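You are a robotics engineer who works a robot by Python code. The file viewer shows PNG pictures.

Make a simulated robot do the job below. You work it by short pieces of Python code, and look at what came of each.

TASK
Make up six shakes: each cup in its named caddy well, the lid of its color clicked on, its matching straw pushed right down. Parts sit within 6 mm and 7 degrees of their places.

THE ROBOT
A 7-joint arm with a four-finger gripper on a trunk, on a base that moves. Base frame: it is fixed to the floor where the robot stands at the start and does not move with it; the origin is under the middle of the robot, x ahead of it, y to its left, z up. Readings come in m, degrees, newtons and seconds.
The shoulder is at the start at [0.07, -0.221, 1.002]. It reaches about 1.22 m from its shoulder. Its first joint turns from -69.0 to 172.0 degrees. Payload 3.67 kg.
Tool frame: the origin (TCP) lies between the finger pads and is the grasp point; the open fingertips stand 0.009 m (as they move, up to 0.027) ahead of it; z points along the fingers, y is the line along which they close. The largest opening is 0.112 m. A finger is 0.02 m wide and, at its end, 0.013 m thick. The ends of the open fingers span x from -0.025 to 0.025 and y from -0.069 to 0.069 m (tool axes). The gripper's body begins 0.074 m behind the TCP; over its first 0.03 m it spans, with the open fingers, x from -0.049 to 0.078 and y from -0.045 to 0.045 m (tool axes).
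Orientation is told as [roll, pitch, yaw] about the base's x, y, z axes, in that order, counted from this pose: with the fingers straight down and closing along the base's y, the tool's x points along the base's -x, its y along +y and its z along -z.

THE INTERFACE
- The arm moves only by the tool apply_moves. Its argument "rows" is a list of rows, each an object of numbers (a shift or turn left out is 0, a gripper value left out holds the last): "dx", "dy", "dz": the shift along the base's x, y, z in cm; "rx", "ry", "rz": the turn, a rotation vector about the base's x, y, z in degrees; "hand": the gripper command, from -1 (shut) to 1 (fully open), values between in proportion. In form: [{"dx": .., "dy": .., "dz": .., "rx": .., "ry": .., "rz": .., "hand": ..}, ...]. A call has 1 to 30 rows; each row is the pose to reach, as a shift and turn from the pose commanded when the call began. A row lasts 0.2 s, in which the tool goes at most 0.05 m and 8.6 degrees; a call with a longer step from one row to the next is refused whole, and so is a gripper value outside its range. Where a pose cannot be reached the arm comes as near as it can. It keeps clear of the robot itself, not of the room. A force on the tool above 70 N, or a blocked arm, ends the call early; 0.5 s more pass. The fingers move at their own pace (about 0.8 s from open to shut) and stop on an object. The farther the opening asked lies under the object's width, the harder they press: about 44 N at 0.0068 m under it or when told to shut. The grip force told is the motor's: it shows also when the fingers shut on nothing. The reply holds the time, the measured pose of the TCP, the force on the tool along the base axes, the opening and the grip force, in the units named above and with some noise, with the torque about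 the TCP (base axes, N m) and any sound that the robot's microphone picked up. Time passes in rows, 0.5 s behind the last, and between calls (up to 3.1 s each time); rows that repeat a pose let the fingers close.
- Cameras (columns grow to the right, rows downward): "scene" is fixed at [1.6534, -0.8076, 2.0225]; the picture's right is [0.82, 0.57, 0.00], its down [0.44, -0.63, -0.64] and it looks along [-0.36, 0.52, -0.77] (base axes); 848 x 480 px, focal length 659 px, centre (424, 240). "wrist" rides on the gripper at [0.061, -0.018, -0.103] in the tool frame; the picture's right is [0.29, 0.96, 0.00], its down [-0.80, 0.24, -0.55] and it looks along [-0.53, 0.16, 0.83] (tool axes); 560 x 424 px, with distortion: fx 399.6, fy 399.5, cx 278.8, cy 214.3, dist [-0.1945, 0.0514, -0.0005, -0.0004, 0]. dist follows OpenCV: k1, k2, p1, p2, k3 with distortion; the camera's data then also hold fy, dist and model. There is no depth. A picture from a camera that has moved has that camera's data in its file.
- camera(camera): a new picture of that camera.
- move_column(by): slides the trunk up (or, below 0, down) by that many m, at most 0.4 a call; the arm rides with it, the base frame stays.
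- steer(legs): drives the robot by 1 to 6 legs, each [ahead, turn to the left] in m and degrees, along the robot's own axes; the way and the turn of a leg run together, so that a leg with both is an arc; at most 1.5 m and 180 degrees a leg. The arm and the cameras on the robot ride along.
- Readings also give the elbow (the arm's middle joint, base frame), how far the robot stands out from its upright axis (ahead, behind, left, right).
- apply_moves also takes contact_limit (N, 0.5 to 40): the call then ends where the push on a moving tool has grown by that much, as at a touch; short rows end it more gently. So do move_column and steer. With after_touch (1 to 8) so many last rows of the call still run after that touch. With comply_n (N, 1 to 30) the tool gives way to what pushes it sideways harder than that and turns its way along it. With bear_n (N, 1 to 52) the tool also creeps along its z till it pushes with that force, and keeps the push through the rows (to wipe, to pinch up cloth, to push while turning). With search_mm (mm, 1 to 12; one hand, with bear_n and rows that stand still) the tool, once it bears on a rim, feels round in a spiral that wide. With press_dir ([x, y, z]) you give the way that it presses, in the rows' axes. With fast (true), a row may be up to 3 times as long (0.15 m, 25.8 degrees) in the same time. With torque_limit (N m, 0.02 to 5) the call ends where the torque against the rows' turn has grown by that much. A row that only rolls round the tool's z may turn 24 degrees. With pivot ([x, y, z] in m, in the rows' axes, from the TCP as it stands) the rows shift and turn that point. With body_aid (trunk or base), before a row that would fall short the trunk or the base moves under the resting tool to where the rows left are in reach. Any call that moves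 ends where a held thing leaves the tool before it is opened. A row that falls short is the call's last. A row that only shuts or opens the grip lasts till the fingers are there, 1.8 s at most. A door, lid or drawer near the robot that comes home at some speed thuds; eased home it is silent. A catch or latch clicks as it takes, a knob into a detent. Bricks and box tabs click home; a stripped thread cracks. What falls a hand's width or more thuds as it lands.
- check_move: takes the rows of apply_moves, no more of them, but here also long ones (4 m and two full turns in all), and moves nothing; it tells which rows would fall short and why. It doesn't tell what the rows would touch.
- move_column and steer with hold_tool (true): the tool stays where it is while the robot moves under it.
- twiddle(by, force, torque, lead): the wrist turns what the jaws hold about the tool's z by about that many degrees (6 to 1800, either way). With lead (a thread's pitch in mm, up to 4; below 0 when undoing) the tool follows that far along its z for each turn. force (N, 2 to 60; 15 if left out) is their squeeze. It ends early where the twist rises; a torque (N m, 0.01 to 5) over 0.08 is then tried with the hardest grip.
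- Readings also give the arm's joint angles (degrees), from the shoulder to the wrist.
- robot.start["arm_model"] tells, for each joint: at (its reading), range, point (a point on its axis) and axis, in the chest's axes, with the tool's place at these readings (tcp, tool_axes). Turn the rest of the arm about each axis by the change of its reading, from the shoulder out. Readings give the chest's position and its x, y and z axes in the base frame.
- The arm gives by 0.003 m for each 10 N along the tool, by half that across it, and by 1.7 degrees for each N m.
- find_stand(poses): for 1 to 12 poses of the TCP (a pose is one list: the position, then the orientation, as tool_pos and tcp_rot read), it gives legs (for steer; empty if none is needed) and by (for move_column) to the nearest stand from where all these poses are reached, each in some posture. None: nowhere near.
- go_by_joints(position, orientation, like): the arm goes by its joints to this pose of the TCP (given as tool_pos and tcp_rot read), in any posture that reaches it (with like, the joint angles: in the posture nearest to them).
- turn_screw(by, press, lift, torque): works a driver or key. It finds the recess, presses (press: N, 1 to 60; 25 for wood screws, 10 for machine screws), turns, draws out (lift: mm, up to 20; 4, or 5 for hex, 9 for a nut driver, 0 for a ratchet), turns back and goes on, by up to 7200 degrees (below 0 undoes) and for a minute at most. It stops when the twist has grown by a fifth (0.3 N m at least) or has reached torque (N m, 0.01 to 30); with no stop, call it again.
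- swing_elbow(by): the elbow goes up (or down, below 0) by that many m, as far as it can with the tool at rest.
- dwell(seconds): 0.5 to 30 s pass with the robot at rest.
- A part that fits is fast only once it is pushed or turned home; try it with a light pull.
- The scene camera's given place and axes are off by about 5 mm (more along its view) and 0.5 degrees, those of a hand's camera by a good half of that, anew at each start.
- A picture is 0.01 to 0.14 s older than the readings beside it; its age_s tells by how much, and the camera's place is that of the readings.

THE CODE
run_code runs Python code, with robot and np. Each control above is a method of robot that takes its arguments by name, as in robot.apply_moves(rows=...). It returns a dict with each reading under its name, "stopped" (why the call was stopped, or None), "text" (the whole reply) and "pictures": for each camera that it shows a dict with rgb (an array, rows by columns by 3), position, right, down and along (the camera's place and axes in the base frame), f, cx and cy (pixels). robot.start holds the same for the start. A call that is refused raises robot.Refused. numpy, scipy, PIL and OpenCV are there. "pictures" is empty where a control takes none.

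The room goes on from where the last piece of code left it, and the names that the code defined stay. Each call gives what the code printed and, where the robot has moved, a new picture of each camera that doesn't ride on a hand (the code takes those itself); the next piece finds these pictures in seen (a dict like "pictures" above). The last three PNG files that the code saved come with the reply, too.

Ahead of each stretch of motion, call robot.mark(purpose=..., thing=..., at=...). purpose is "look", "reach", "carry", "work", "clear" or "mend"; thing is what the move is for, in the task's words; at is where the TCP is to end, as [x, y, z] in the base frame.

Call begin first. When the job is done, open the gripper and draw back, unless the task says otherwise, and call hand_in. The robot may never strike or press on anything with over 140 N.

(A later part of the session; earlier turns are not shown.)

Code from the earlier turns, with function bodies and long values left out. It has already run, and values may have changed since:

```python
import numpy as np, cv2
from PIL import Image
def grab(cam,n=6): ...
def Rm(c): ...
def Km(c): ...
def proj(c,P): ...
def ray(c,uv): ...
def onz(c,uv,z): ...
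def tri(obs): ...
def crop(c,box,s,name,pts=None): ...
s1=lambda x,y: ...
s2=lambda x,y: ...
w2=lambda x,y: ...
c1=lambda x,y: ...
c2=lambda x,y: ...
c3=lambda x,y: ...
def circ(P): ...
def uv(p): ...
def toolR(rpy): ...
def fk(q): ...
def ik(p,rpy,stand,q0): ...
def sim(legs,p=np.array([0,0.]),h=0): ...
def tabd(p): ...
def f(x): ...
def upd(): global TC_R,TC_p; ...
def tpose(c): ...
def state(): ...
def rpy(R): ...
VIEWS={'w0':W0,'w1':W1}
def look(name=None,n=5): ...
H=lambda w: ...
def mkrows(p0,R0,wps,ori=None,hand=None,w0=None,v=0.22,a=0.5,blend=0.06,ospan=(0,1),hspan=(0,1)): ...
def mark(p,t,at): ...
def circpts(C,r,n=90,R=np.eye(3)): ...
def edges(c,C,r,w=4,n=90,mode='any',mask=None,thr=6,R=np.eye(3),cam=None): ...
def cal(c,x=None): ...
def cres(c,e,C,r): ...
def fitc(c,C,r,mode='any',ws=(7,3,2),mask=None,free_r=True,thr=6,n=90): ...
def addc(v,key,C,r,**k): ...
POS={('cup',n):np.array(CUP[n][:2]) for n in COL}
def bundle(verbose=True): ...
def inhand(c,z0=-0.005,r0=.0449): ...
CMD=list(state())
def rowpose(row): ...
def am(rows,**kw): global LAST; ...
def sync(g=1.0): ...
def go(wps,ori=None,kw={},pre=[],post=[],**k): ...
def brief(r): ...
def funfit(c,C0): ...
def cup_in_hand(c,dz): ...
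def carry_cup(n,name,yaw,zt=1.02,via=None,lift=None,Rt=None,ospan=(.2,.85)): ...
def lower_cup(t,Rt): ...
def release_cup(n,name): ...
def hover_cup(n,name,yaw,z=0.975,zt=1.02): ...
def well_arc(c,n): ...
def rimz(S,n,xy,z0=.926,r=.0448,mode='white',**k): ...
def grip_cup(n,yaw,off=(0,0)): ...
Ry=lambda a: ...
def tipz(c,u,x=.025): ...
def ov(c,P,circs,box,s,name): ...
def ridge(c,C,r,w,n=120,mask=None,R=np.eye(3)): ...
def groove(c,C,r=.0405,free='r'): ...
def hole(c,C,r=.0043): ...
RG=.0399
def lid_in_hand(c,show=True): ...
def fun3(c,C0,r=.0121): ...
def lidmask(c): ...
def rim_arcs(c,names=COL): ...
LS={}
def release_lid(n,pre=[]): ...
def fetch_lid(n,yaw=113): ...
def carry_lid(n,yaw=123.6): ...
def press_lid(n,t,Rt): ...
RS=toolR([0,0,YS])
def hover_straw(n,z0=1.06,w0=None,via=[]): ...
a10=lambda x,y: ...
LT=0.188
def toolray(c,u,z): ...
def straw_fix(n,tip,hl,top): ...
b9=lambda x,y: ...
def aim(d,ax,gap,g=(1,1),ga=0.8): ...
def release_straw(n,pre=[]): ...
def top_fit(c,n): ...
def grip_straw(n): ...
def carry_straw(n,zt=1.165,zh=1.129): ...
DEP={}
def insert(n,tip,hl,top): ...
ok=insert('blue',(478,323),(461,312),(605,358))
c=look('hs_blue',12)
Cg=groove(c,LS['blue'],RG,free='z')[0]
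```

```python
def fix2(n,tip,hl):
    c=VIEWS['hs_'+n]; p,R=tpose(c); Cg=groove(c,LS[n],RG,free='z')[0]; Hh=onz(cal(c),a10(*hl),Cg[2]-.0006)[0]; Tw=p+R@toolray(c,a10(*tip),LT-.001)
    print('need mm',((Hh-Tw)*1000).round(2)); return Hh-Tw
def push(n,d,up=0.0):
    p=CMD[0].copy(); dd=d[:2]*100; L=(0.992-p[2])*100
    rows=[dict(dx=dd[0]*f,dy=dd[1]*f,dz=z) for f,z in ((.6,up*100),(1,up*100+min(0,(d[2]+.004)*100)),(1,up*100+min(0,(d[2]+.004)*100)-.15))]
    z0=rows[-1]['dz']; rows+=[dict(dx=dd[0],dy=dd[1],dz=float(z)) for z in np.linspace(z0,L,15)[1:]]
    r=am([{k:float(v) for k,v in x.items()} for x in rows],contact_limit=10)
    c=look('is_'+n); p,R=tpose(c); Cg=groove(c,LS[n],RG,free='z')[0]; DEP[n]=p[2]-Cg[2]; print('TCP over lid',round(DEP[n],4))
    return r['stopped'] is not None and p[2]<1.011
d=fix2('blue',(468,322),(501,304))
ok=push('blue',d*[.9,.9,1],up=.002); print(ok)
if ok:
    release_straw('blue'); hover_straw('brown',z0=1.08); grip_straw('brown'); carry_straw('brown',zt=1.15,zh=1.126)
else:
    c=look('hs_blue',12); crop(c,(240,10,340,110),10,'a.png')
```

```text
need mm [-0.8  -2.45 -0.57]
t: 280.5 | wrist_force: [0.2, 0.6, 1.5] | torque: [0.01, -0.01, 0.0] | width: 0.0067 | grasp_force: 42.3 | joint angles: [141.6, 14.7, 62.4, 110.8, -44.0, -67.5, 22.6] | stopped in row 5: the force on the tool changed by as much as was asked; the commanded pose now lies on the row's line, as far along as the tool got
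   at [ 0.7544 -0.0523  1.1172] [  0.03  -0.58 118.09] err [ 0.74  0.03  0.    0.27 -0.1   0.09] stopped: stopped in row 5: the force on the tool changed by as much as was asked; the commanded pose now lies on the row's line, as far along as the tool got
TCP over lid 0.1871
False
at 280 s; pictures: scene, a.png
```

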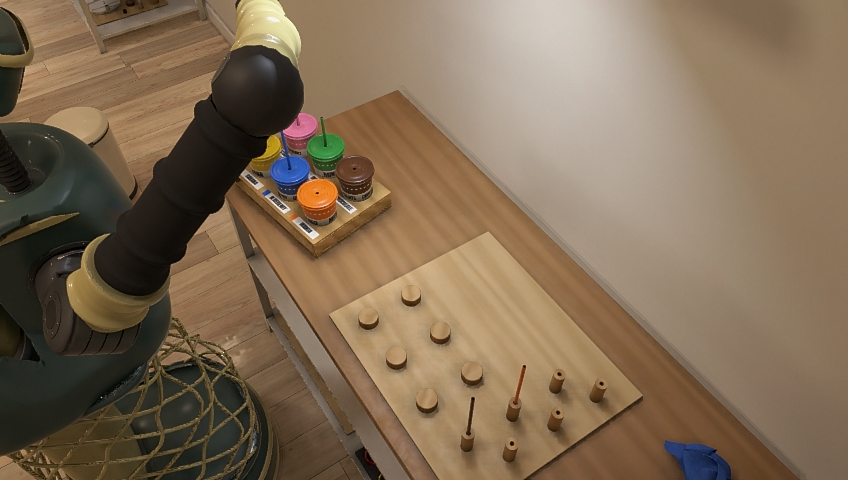

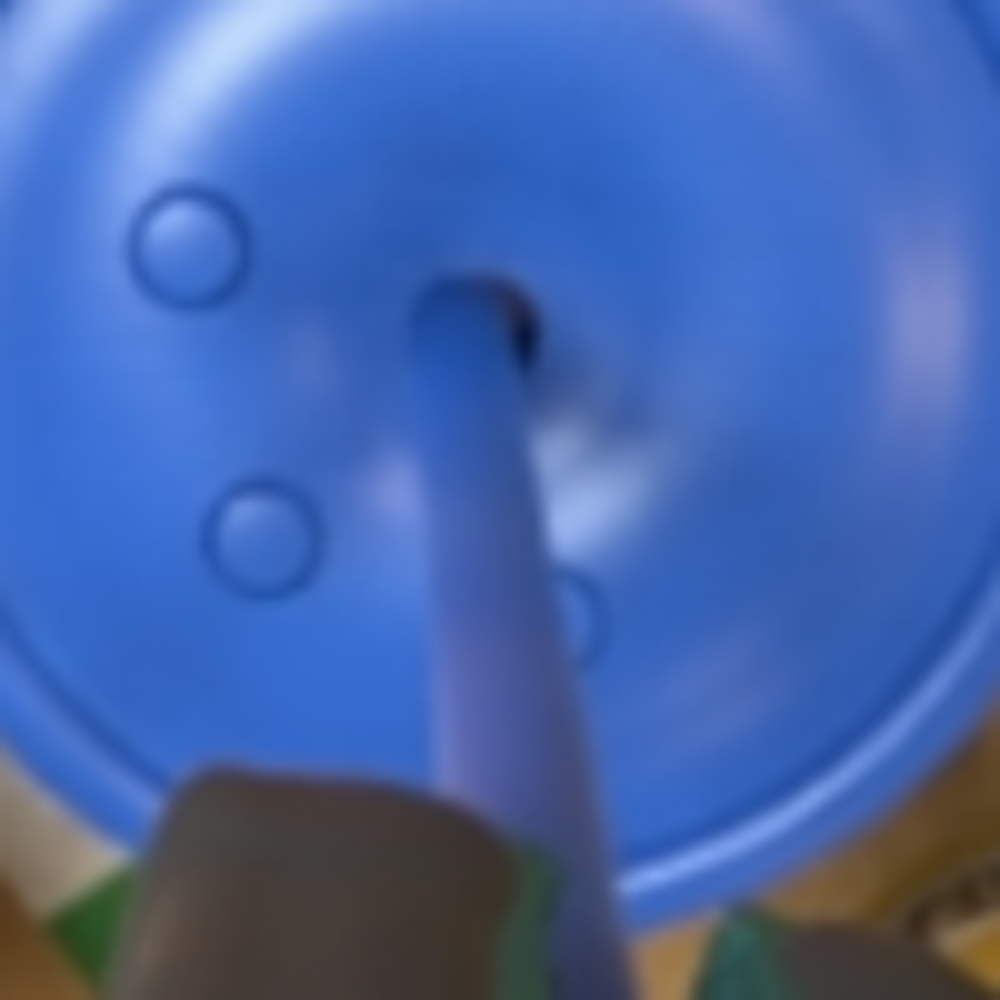

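```python
d=fix2('blue',(463,330),(481,330))
ok=push('blue',d*[1.1,1.1,1],up=.0015); print(ok)
if ok:
    release_straw('blue'); hover_straw('brown',z0=1.08); grip_straw('brown'); carry_straw('brown',zt=1.15,zh=1.124)
else:
    c=look('hs_blue',12); crop(c,(240,10,340,110),10,'a.png')
```

```text
need mm [-0.97 -0.82 -0.64]
t: 286.6 | wrist_force: [-0.1, 1.8, 1.3] | torque: [0.01, -0.07, 0.04] | width: 0.0067 | grasp_force: 43.0 | joint angles: [136.6, 11.4, 56.8, 115.6, -50.7, -56.7, 26.7] | stopped in row 17: the force on the tool changed by as much as was asked; the commanded pose now lies on the row's line, as far along as the tool got
   at [ 0.7538 -0.0521  1.0046] [  0.33  -0.77 118.01] err [1.23 1.12 0.   0.29 0.25 0.01] stopped: stopped in row 17: the force on the tool changed by as much as was asked; the commanded pose now lies on the row's line, as far along as the tool got
TCP over lid 0.074
True
t: 287.1 | wrist_force: [-0.1, 0.3, -0.6] | mean force: [-0.04, 0.44, 0.61] | torque: [-0.02, 0.02, 0.04] | width: 0.0298 | grasp_force: 0.1 | joint angles: [136.7, 11.4, 56.7, 115.8, -50.8, -56.6, 26.8]
   at [ 0.7523 -0.0531  1.0038] [  0.28  -0.64 118.09] err [-0.25  0.11 -0.75  0.2   0.15  0.09] stopped: None
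t: 292.3 | wrist_force: [0.3, 0.2, -0.7] | torque: [0.02, 0.0, -0.01] | width: 0.0298 | grasp_force: 0.2 | joint angles: [151.9, 87.6, 45.3, 106.3, -82.9, -105.9, -32.8]
   at [ 1.4347 -0.3359  1.0471] [  0.09  -0.   118.2 ] err [-3.2   1.14  2.1  -0.04  0.08  0.2 ] stopped: None
straw top [ 1.4438 -0.3498  1.003 ] 26 0.29 [ 1.4454 -0.3503  1.0055]
t: 295.4 | wrist_force: [0.2, -0.1, 2.5] | mean force: [0.02, 0.23, 1.54] | torque: [0.07, 0.0, 0.02] | width: 0.0068 | grasp_force: 42.3 | joint angles: [149.8, 90.0, 43.1, 107.4, -85.8, -102.3, -33.7]
   at [ 1.439  -0.3372  0.9944] [  0.12  -0.27 118.1 ] err [-0.03  0.16 -0.6   0.18  0.24  0.1 ] stopped: None
t: 299.8 | wrist_force: [0.2, -0.5, 0.0] | torque: [0.02, -0.01, -0.03] | width: 0.0068 | grasp_force: 42.7 | joint angles: [133.1, 20.8, 61.7, 98.8, -50.9, -76.7, 11.4]
   at [0.8788 0.0383 1.1235] [  0.1   -0.2  118.22] err [ 0.43 -0.26 -0.48  0.13  0.18  0.22] stopped: None
at 300 s; pictures: scene, c.png, a.png, b.png
```

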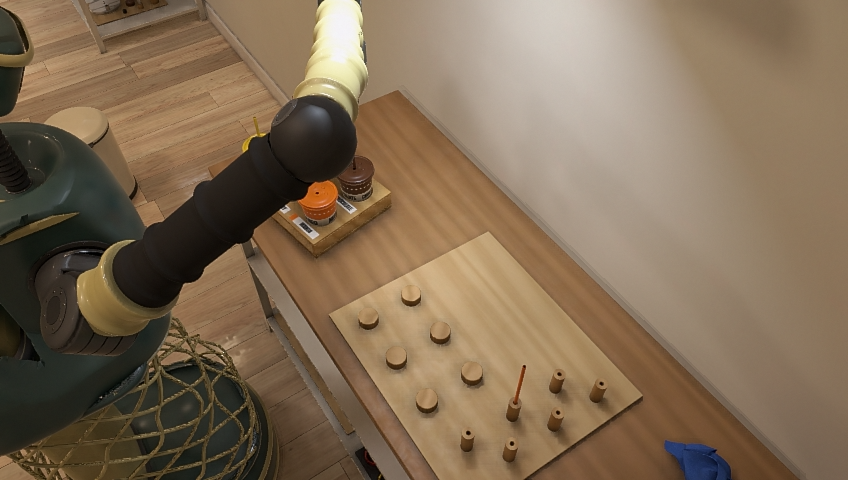

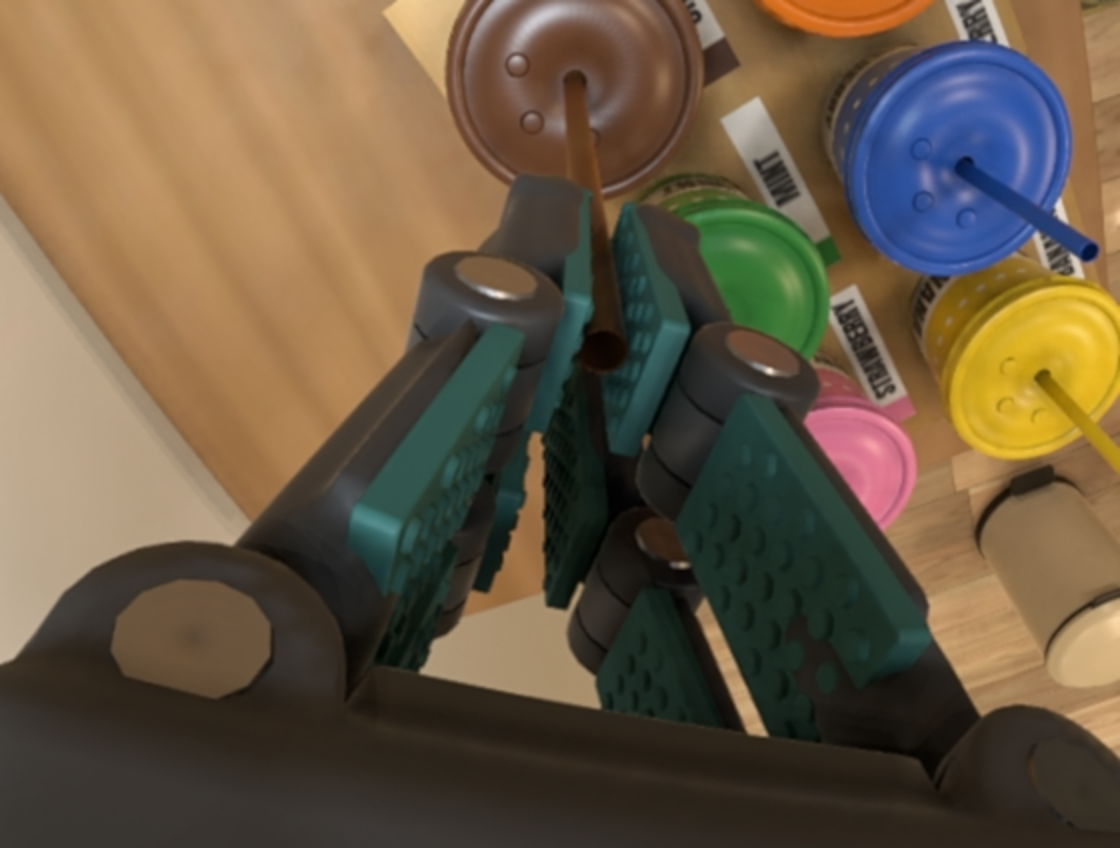

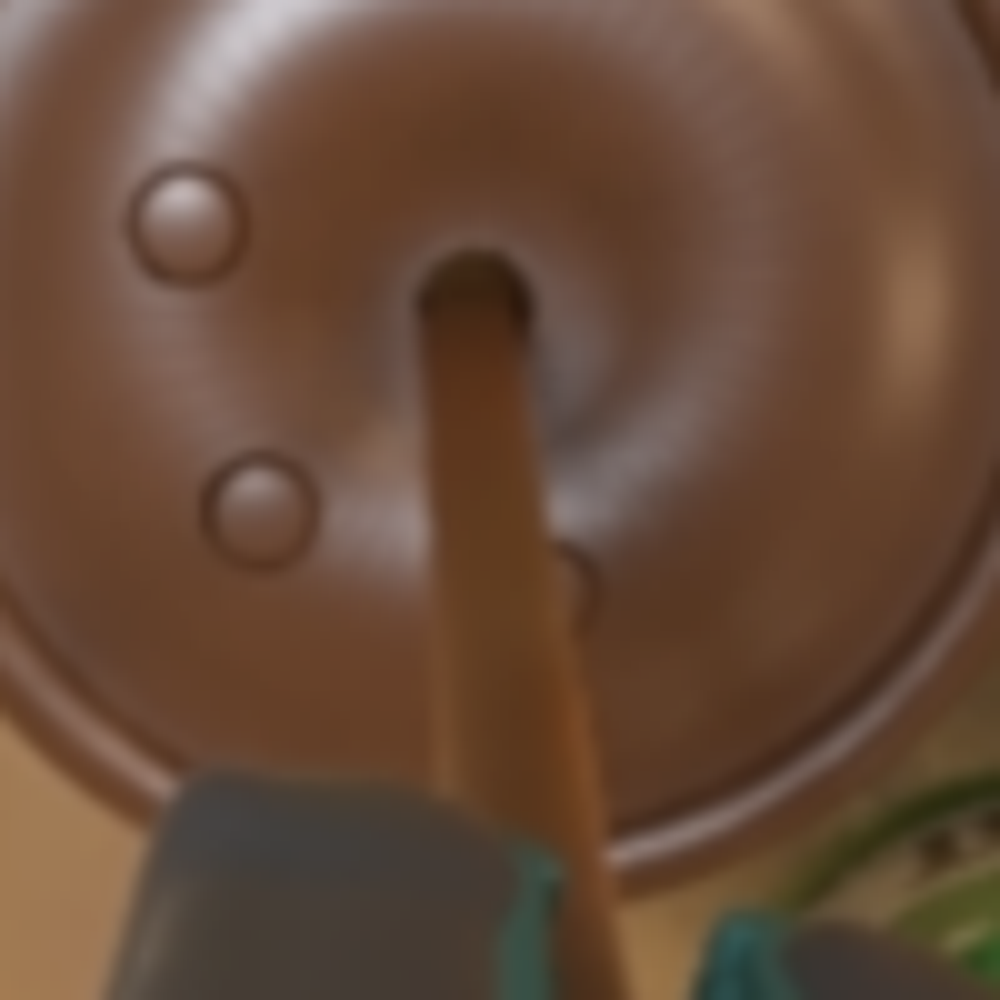

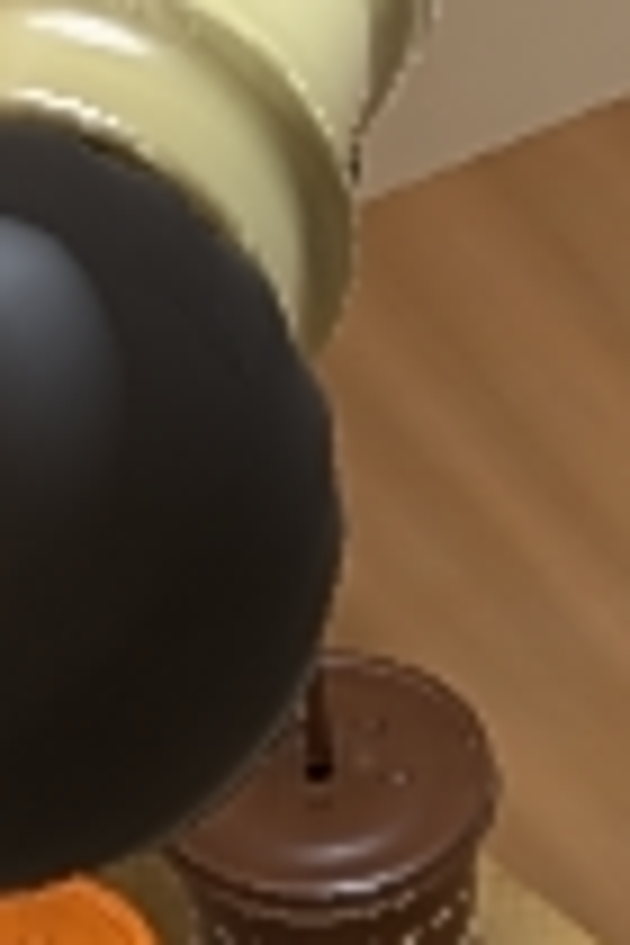

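```python
c=look('hs_brown',20); im=c['rgb'][25:60,270:305].astype(float)
a=np.clip((im-im.min())/(110-im.min()),0,1)*255; b=(im[...,0]-im[...,1]); b=(b-b.min())/(b.max()-b.min())*255
o=np.hstack([a,np.repeat(b[...,None],3,2)]).astype(np.uint8); Image.fromarray(o).resize((1400,700),Image.BICUBIC).save('a.png')
print(c['rgb'][32:50,286:289].mean(1).round())
print(LAST['elbow'])
```

```text
[[101.  72.  57.]
 [104.  76.  63.]
 [ 97.  72.  59.]
 [ 71.  49.  33.]
 [ 60.  39.  21.]
 [ 59.  37.  19.]
 [ 58.  35.  16.]
 [ 58.  34.  16.]
 [ 62.  37.  18.]
 [ 67.  39.  20.]
 [ 71.  40.  20.]
 [ 74.  41.  21.]
 [ 77.  43.  21.]
 [ 80.  44.  22.]
 [ 82.  46.  24.]
 [ 84.  47.  24.]
 [ 86.  48.  25.]
 [ 87.  49.  25.]]
[1.1552, -0.3426, 1.4321]
at 300 s; pictures: a.png
```

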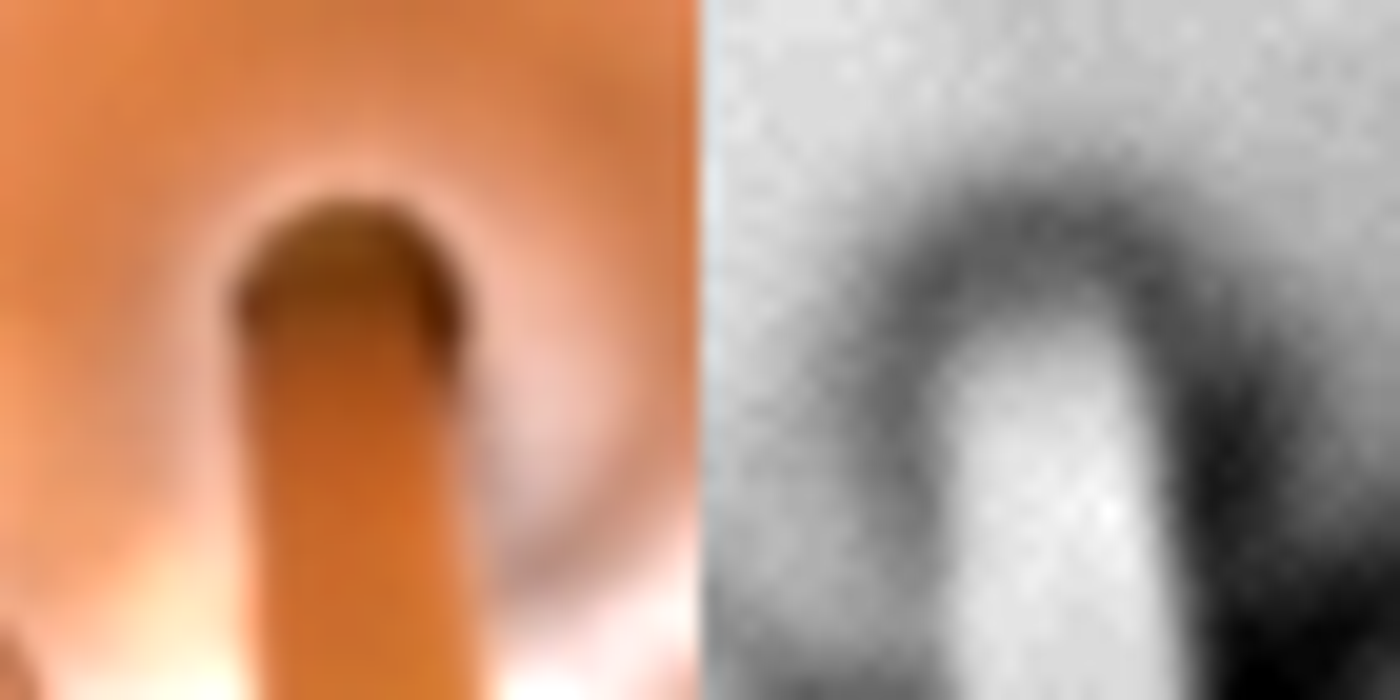

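```python
d=fix2('brown',(469,327),(476,306))
mark('work','brown straw',[CMD[0][0],CMD[0][1],1.006])
ok=push('brown',d); print(ok)
if ok:
    release_straw('brown'); hover_straw('orange',z0=1.08); grip_straw('orange'); LS['orange'][:2]=[.8640,-.0865]; carry_straw('orange',zt=1.15,zh=1.124)
else:
    c=look('hs_brown',12); crop(c,(240,10,340,110),10,'a.png')
```

```text
need mm [ 0.15 -0.93 -4.14]
t: 306.0 | wrist_force: [-0.6, -0.4, 1.1] | torque: [-0.04, 0.01, -0.01] | width: 0.0068 | grasp_force: 42.0 | joint angles: [127.6, 20.0, 57.2, 103.8, -57.4, -67.3, 15.1] | stopped in row 17: the force on the tool changed by as much as was asked; the commanded pose now lies on the row's line, as far along as the tool got
   at [0.8774 0.0387 1.0066] [  0.12  -0.15 118.15] err [-1.14  1.13  0.    0.08  0.18  0.15] stopped: stopped in row 17: the force on the tool changed by as much as was asked; the commanded pose now lies on the row's line, as far along as the tool got
TCP over lid 0.0771
True
t: 306.6 | wrist_force: [0.2, 0.7, -0.5] | mean force: [0.01, -0.14, 0.26] | torque: [0.01, -0.02, -0.02] | width: 0.0299 | grasp_force: 0.0 | joint angles: [127.6, 19.9, 57.2, 103.8, -57.4, -67.3, 15.1]
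   at [0.8773 0.038  1.0067] [  0.13  -0.13 118.18] err [-1.27  0.36  0.08  0.05  0.18  0.18] stopped: None
t: 310.8 | wrist_force: [0.6, -0.8, 0.6] | torque: [0.03, -0.01, 0.02] | width: 0.0299 | grasp_force: 0.2 | joint angles: [143.7, 72.3, 41.2, 92.8, -75.5, -92.8, -37.3]
   at [ 1.4765 -0.2355  1.0447] [  0.17  -0.13 118.28] err [-1.99 -0.86 -0.33  0.03  0.22  0.28] stopped: None
straw top [ 1.4842 -0.2479  1.003 ] 24 0.22 [ 1.4861 -0.2479  1.0047]
t: 313.3 | wrist_force: [0.5, 0.1, -0.7] | mean force: [-0.14, -0.08, 0.18] | torque: [0.01, -0.04, 0.0] | width: 0.0067 | grasp_force: 42.4 | joint angles: [141.4, 73.1, 39.1, 94.0, -76.6, -88.5, -37.2]
   at [ 1.4793 -0.2326  0.9958] [  0.29  -0.13 118.22] err [ 0.74  1.49  0.8  -0.02  0.32  0.22] stopped: None
t: 317.5 | wrist_force: [-0.3, -0.1, 0.0] | torque: [-0.02, -0.01, 0.02] | width: 0.0067 | grasp_force: 42.4 | joint angles: [141.1, 26.0, 60.7, 114.4, -48.3, -72.5, 18.0]
   at [ 0.8565 -0.073   1.1256] [  0.15  -0.07 118.24] err [-1.49  0.27  1.6  -0.    0.17  0.24] stopped: None
at 318 s; pictures: scene, c.png, a.png, b.png
```

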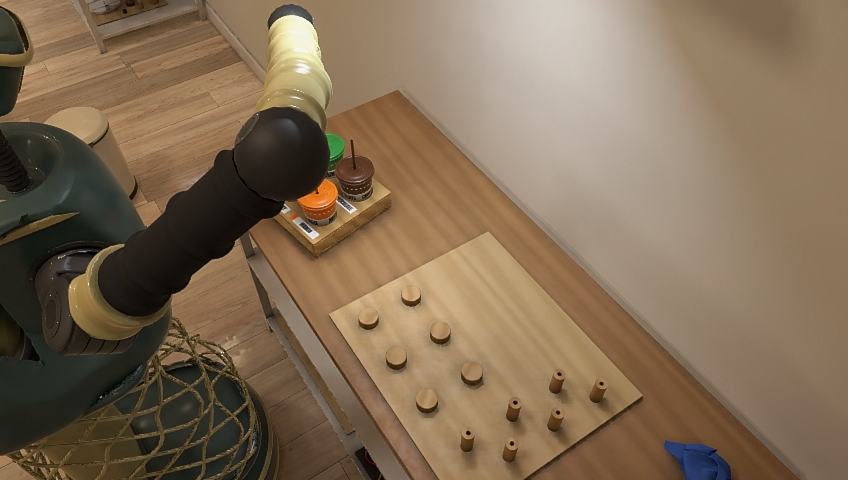

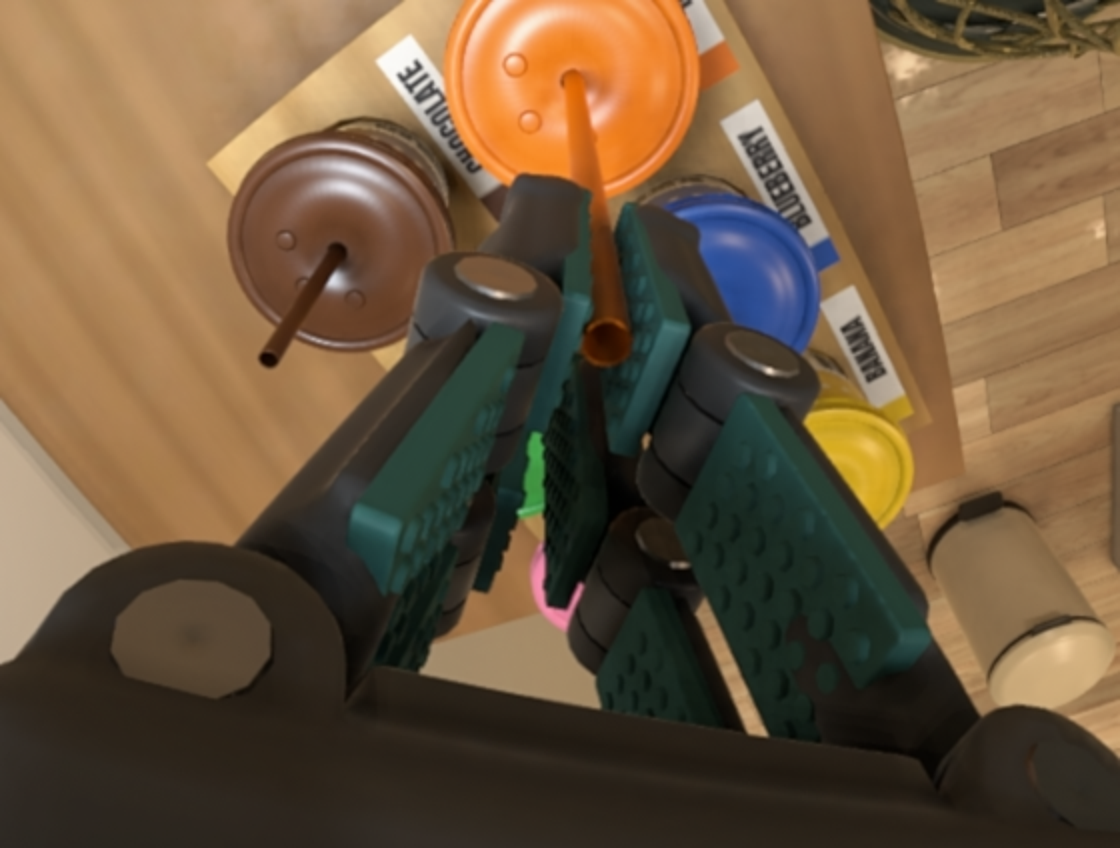

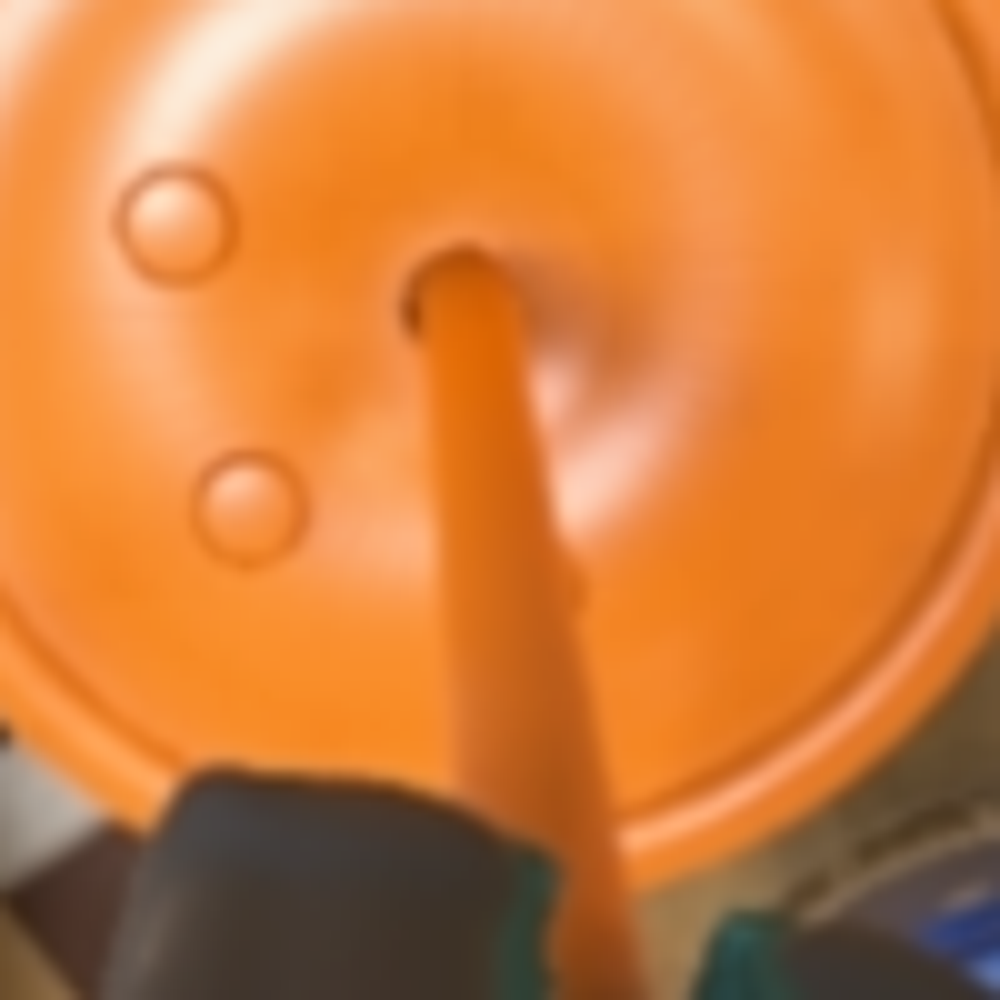

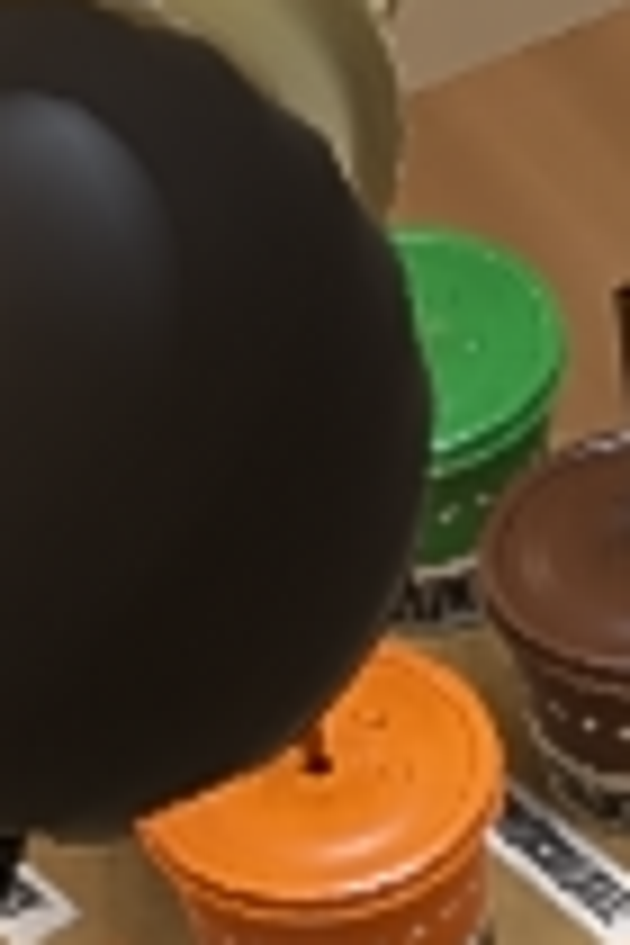

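```python
d=fix2('orange',(472,308),(460,305))
mark('work','orange straw',[CMD[0][0],CMD[0][1],1.006])
ok=push('orange',d*[.8,.8,1]); print(ok)
if ok:
    fin=[1.36,-0.10,1.12]
    mark('clear','orange straw',fin); am([dict(hand=H(.03))]); p=CMD[0].copy()
    go([[p[0],p[1],1.11],fin],RS,hand=.112,w0=.03,hspan=(.3,.8),v=0.24,a=0.5,blend=0.045)
    S3=grab('scene',12); crop(S3,(225,80,400,260),6,'b.png')
else:
    c=look('hs_orange',12); crop(c,(240,10,340,110),10,'a.png')
```

```text
need mm [-0.34  1.33 -8.26]
t: 323.6 | wrist_force: [-0.8, 0.1, 1.7] | torque: [-0.01, -0.03, 0.03] | width: 0.0067 | grasp_force: 42.9 | joint angles: [135.2, 23.6, 55.0, 119.5, -56.8, -61.8, 22.7] | stopped in row 17: the force on the tool changed by as much as was asked; the commanded pose now lies on the row's line, as far along as the tool got
   at [ 0.857  -0.0716  1.0068] [  0.12  -0.2  118.21] err [-0.66  0.56  0.    0.12  0.2   0.21] stopped: stopped in row 17: the force on the tool changed by as much as was asked; the commanded pose now lies on the row's line, as far along as the tool got
TCP over lid 0.0769
True
t: 324.1 | wrist_force: [-0.3, -0.1, 0.4] | mean force: [0.03, -0.16, 0.44] | torque: [0.02, 0.0, 0.02] | width: 0.0301 | grasp_force: 0.1 | joint angles: [135.2, 23.7, 54.9, 119.6, -56.8, -61.8, 22.7]
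   at [ 0.8574 -0.0716  1.0065] [  0.15  -0.19 118.21] err [-0.29  0.61 -0.31  0.09  0.22  0.21] stopped: None
t: 327.5 | wrist_force: [0.1, -0.2, 0.0] | torque: [0.02, -0.01, 0.01] | width: 0.1117 | grasp_force: 0.1 | joint angles: [139.2, 54.9, 45.8, 89.9, -63.9, -89.3, -27.3]
   at [ 1.3601 -0.0987  1.1193] [  0.14  -0.14 118.19] err [ 0.07  1.27 -0.74  0.06  0.19  0.19] stopped: None
at 328 s; pictures: scene, b.png
```

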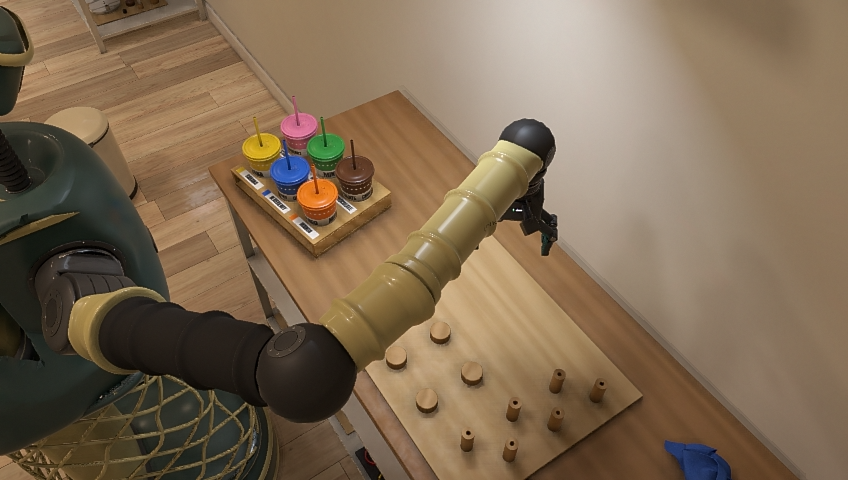

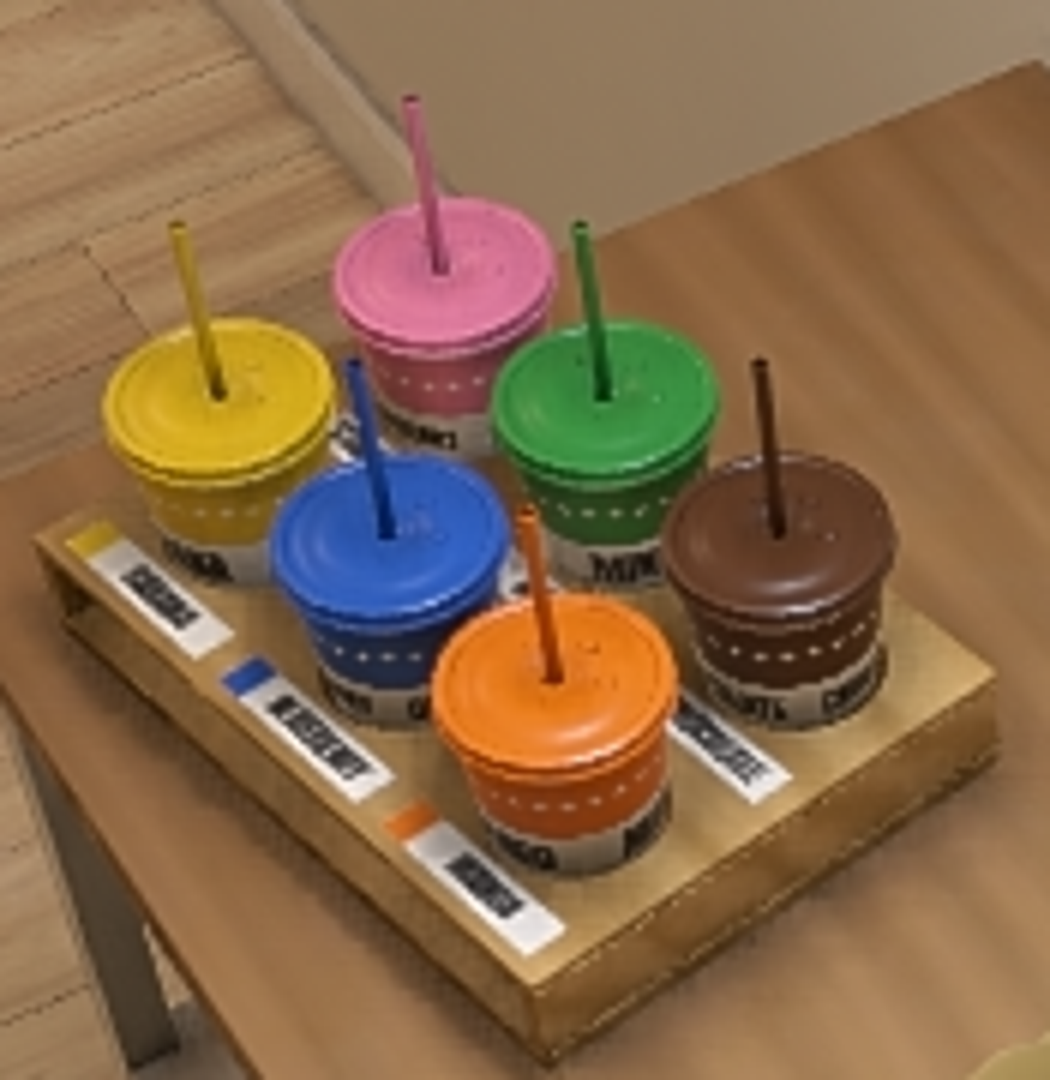

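```python
k=cal(S3); f6=lambda x,y:np.array([225+x/6-.5,80+y/6-.5])
def zat(u,xy):
    d=ray(k,u)[0]; tt=np.dot(xy-k['position'][:2],d[:2])/np.dot(d[:2],d[:2]); P=k['position']+tt*d; return round(P[2],4),round(np.linalg.norm(P[:2]-xy)*1000,1)
for n,top,hl in (('pink',(411,100),(439,269)),('yellow',(177,225),(218,394)),('green',(581,226),(602,396)),('blue',(353,363),(387,533)),('brown',(759,362),(778,532)),('orange',(527,511),(553,679))):
    print(n,'lid z, side mm',zat(f6(*hl),POS['well',n]),'straw top z, side mm',zat(f6(*top),POS['well',n]))
print('caddy corner now/before',onz(k,f6(533,989),.8555),onz(k,s1(562,808),.8555))
```

```text
pink lid z, side mm (np.float64(0.9317), np.float64(2.3)) straw top z, side mm (np.float64(1.0193), np.float64(0.6))
yellow lid z, side mm (np.float64(0.9326), np.float64(0.1)) straw top z, side mm (np.float64(1.0202), np.float64(0.8))
green lid z, side mm (np.float64(0.9316), np.float64(2.1)) straw top z, side mm (np.float64(1.0197), np.float64(0.0))
blue lid z, side mm (np.float64(0.9297), np.float64(2.3)) straw top z, side mm (np.float64(1.0182), np.float64(3.4))
brown lid z, side mm (np.float64(0.9313), np.float64(1.4)) straw top z, side mm (np.float64(1.02), np.float64(1.3))
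orange lid z, side mm (np.float64(0.9295), np.float64(0.9)) straw top z, side mm (np.float64(1.0174), np.float64(0.7))
caddy corner now/before [[ 0.9099 -0.1668  0.8555]] [[ 0.9093 -0.1666  0.8555]]
at 328 s; pictures: none, as the robot has not moved
```

Request:
hand_in()

```text
Handed in.
```

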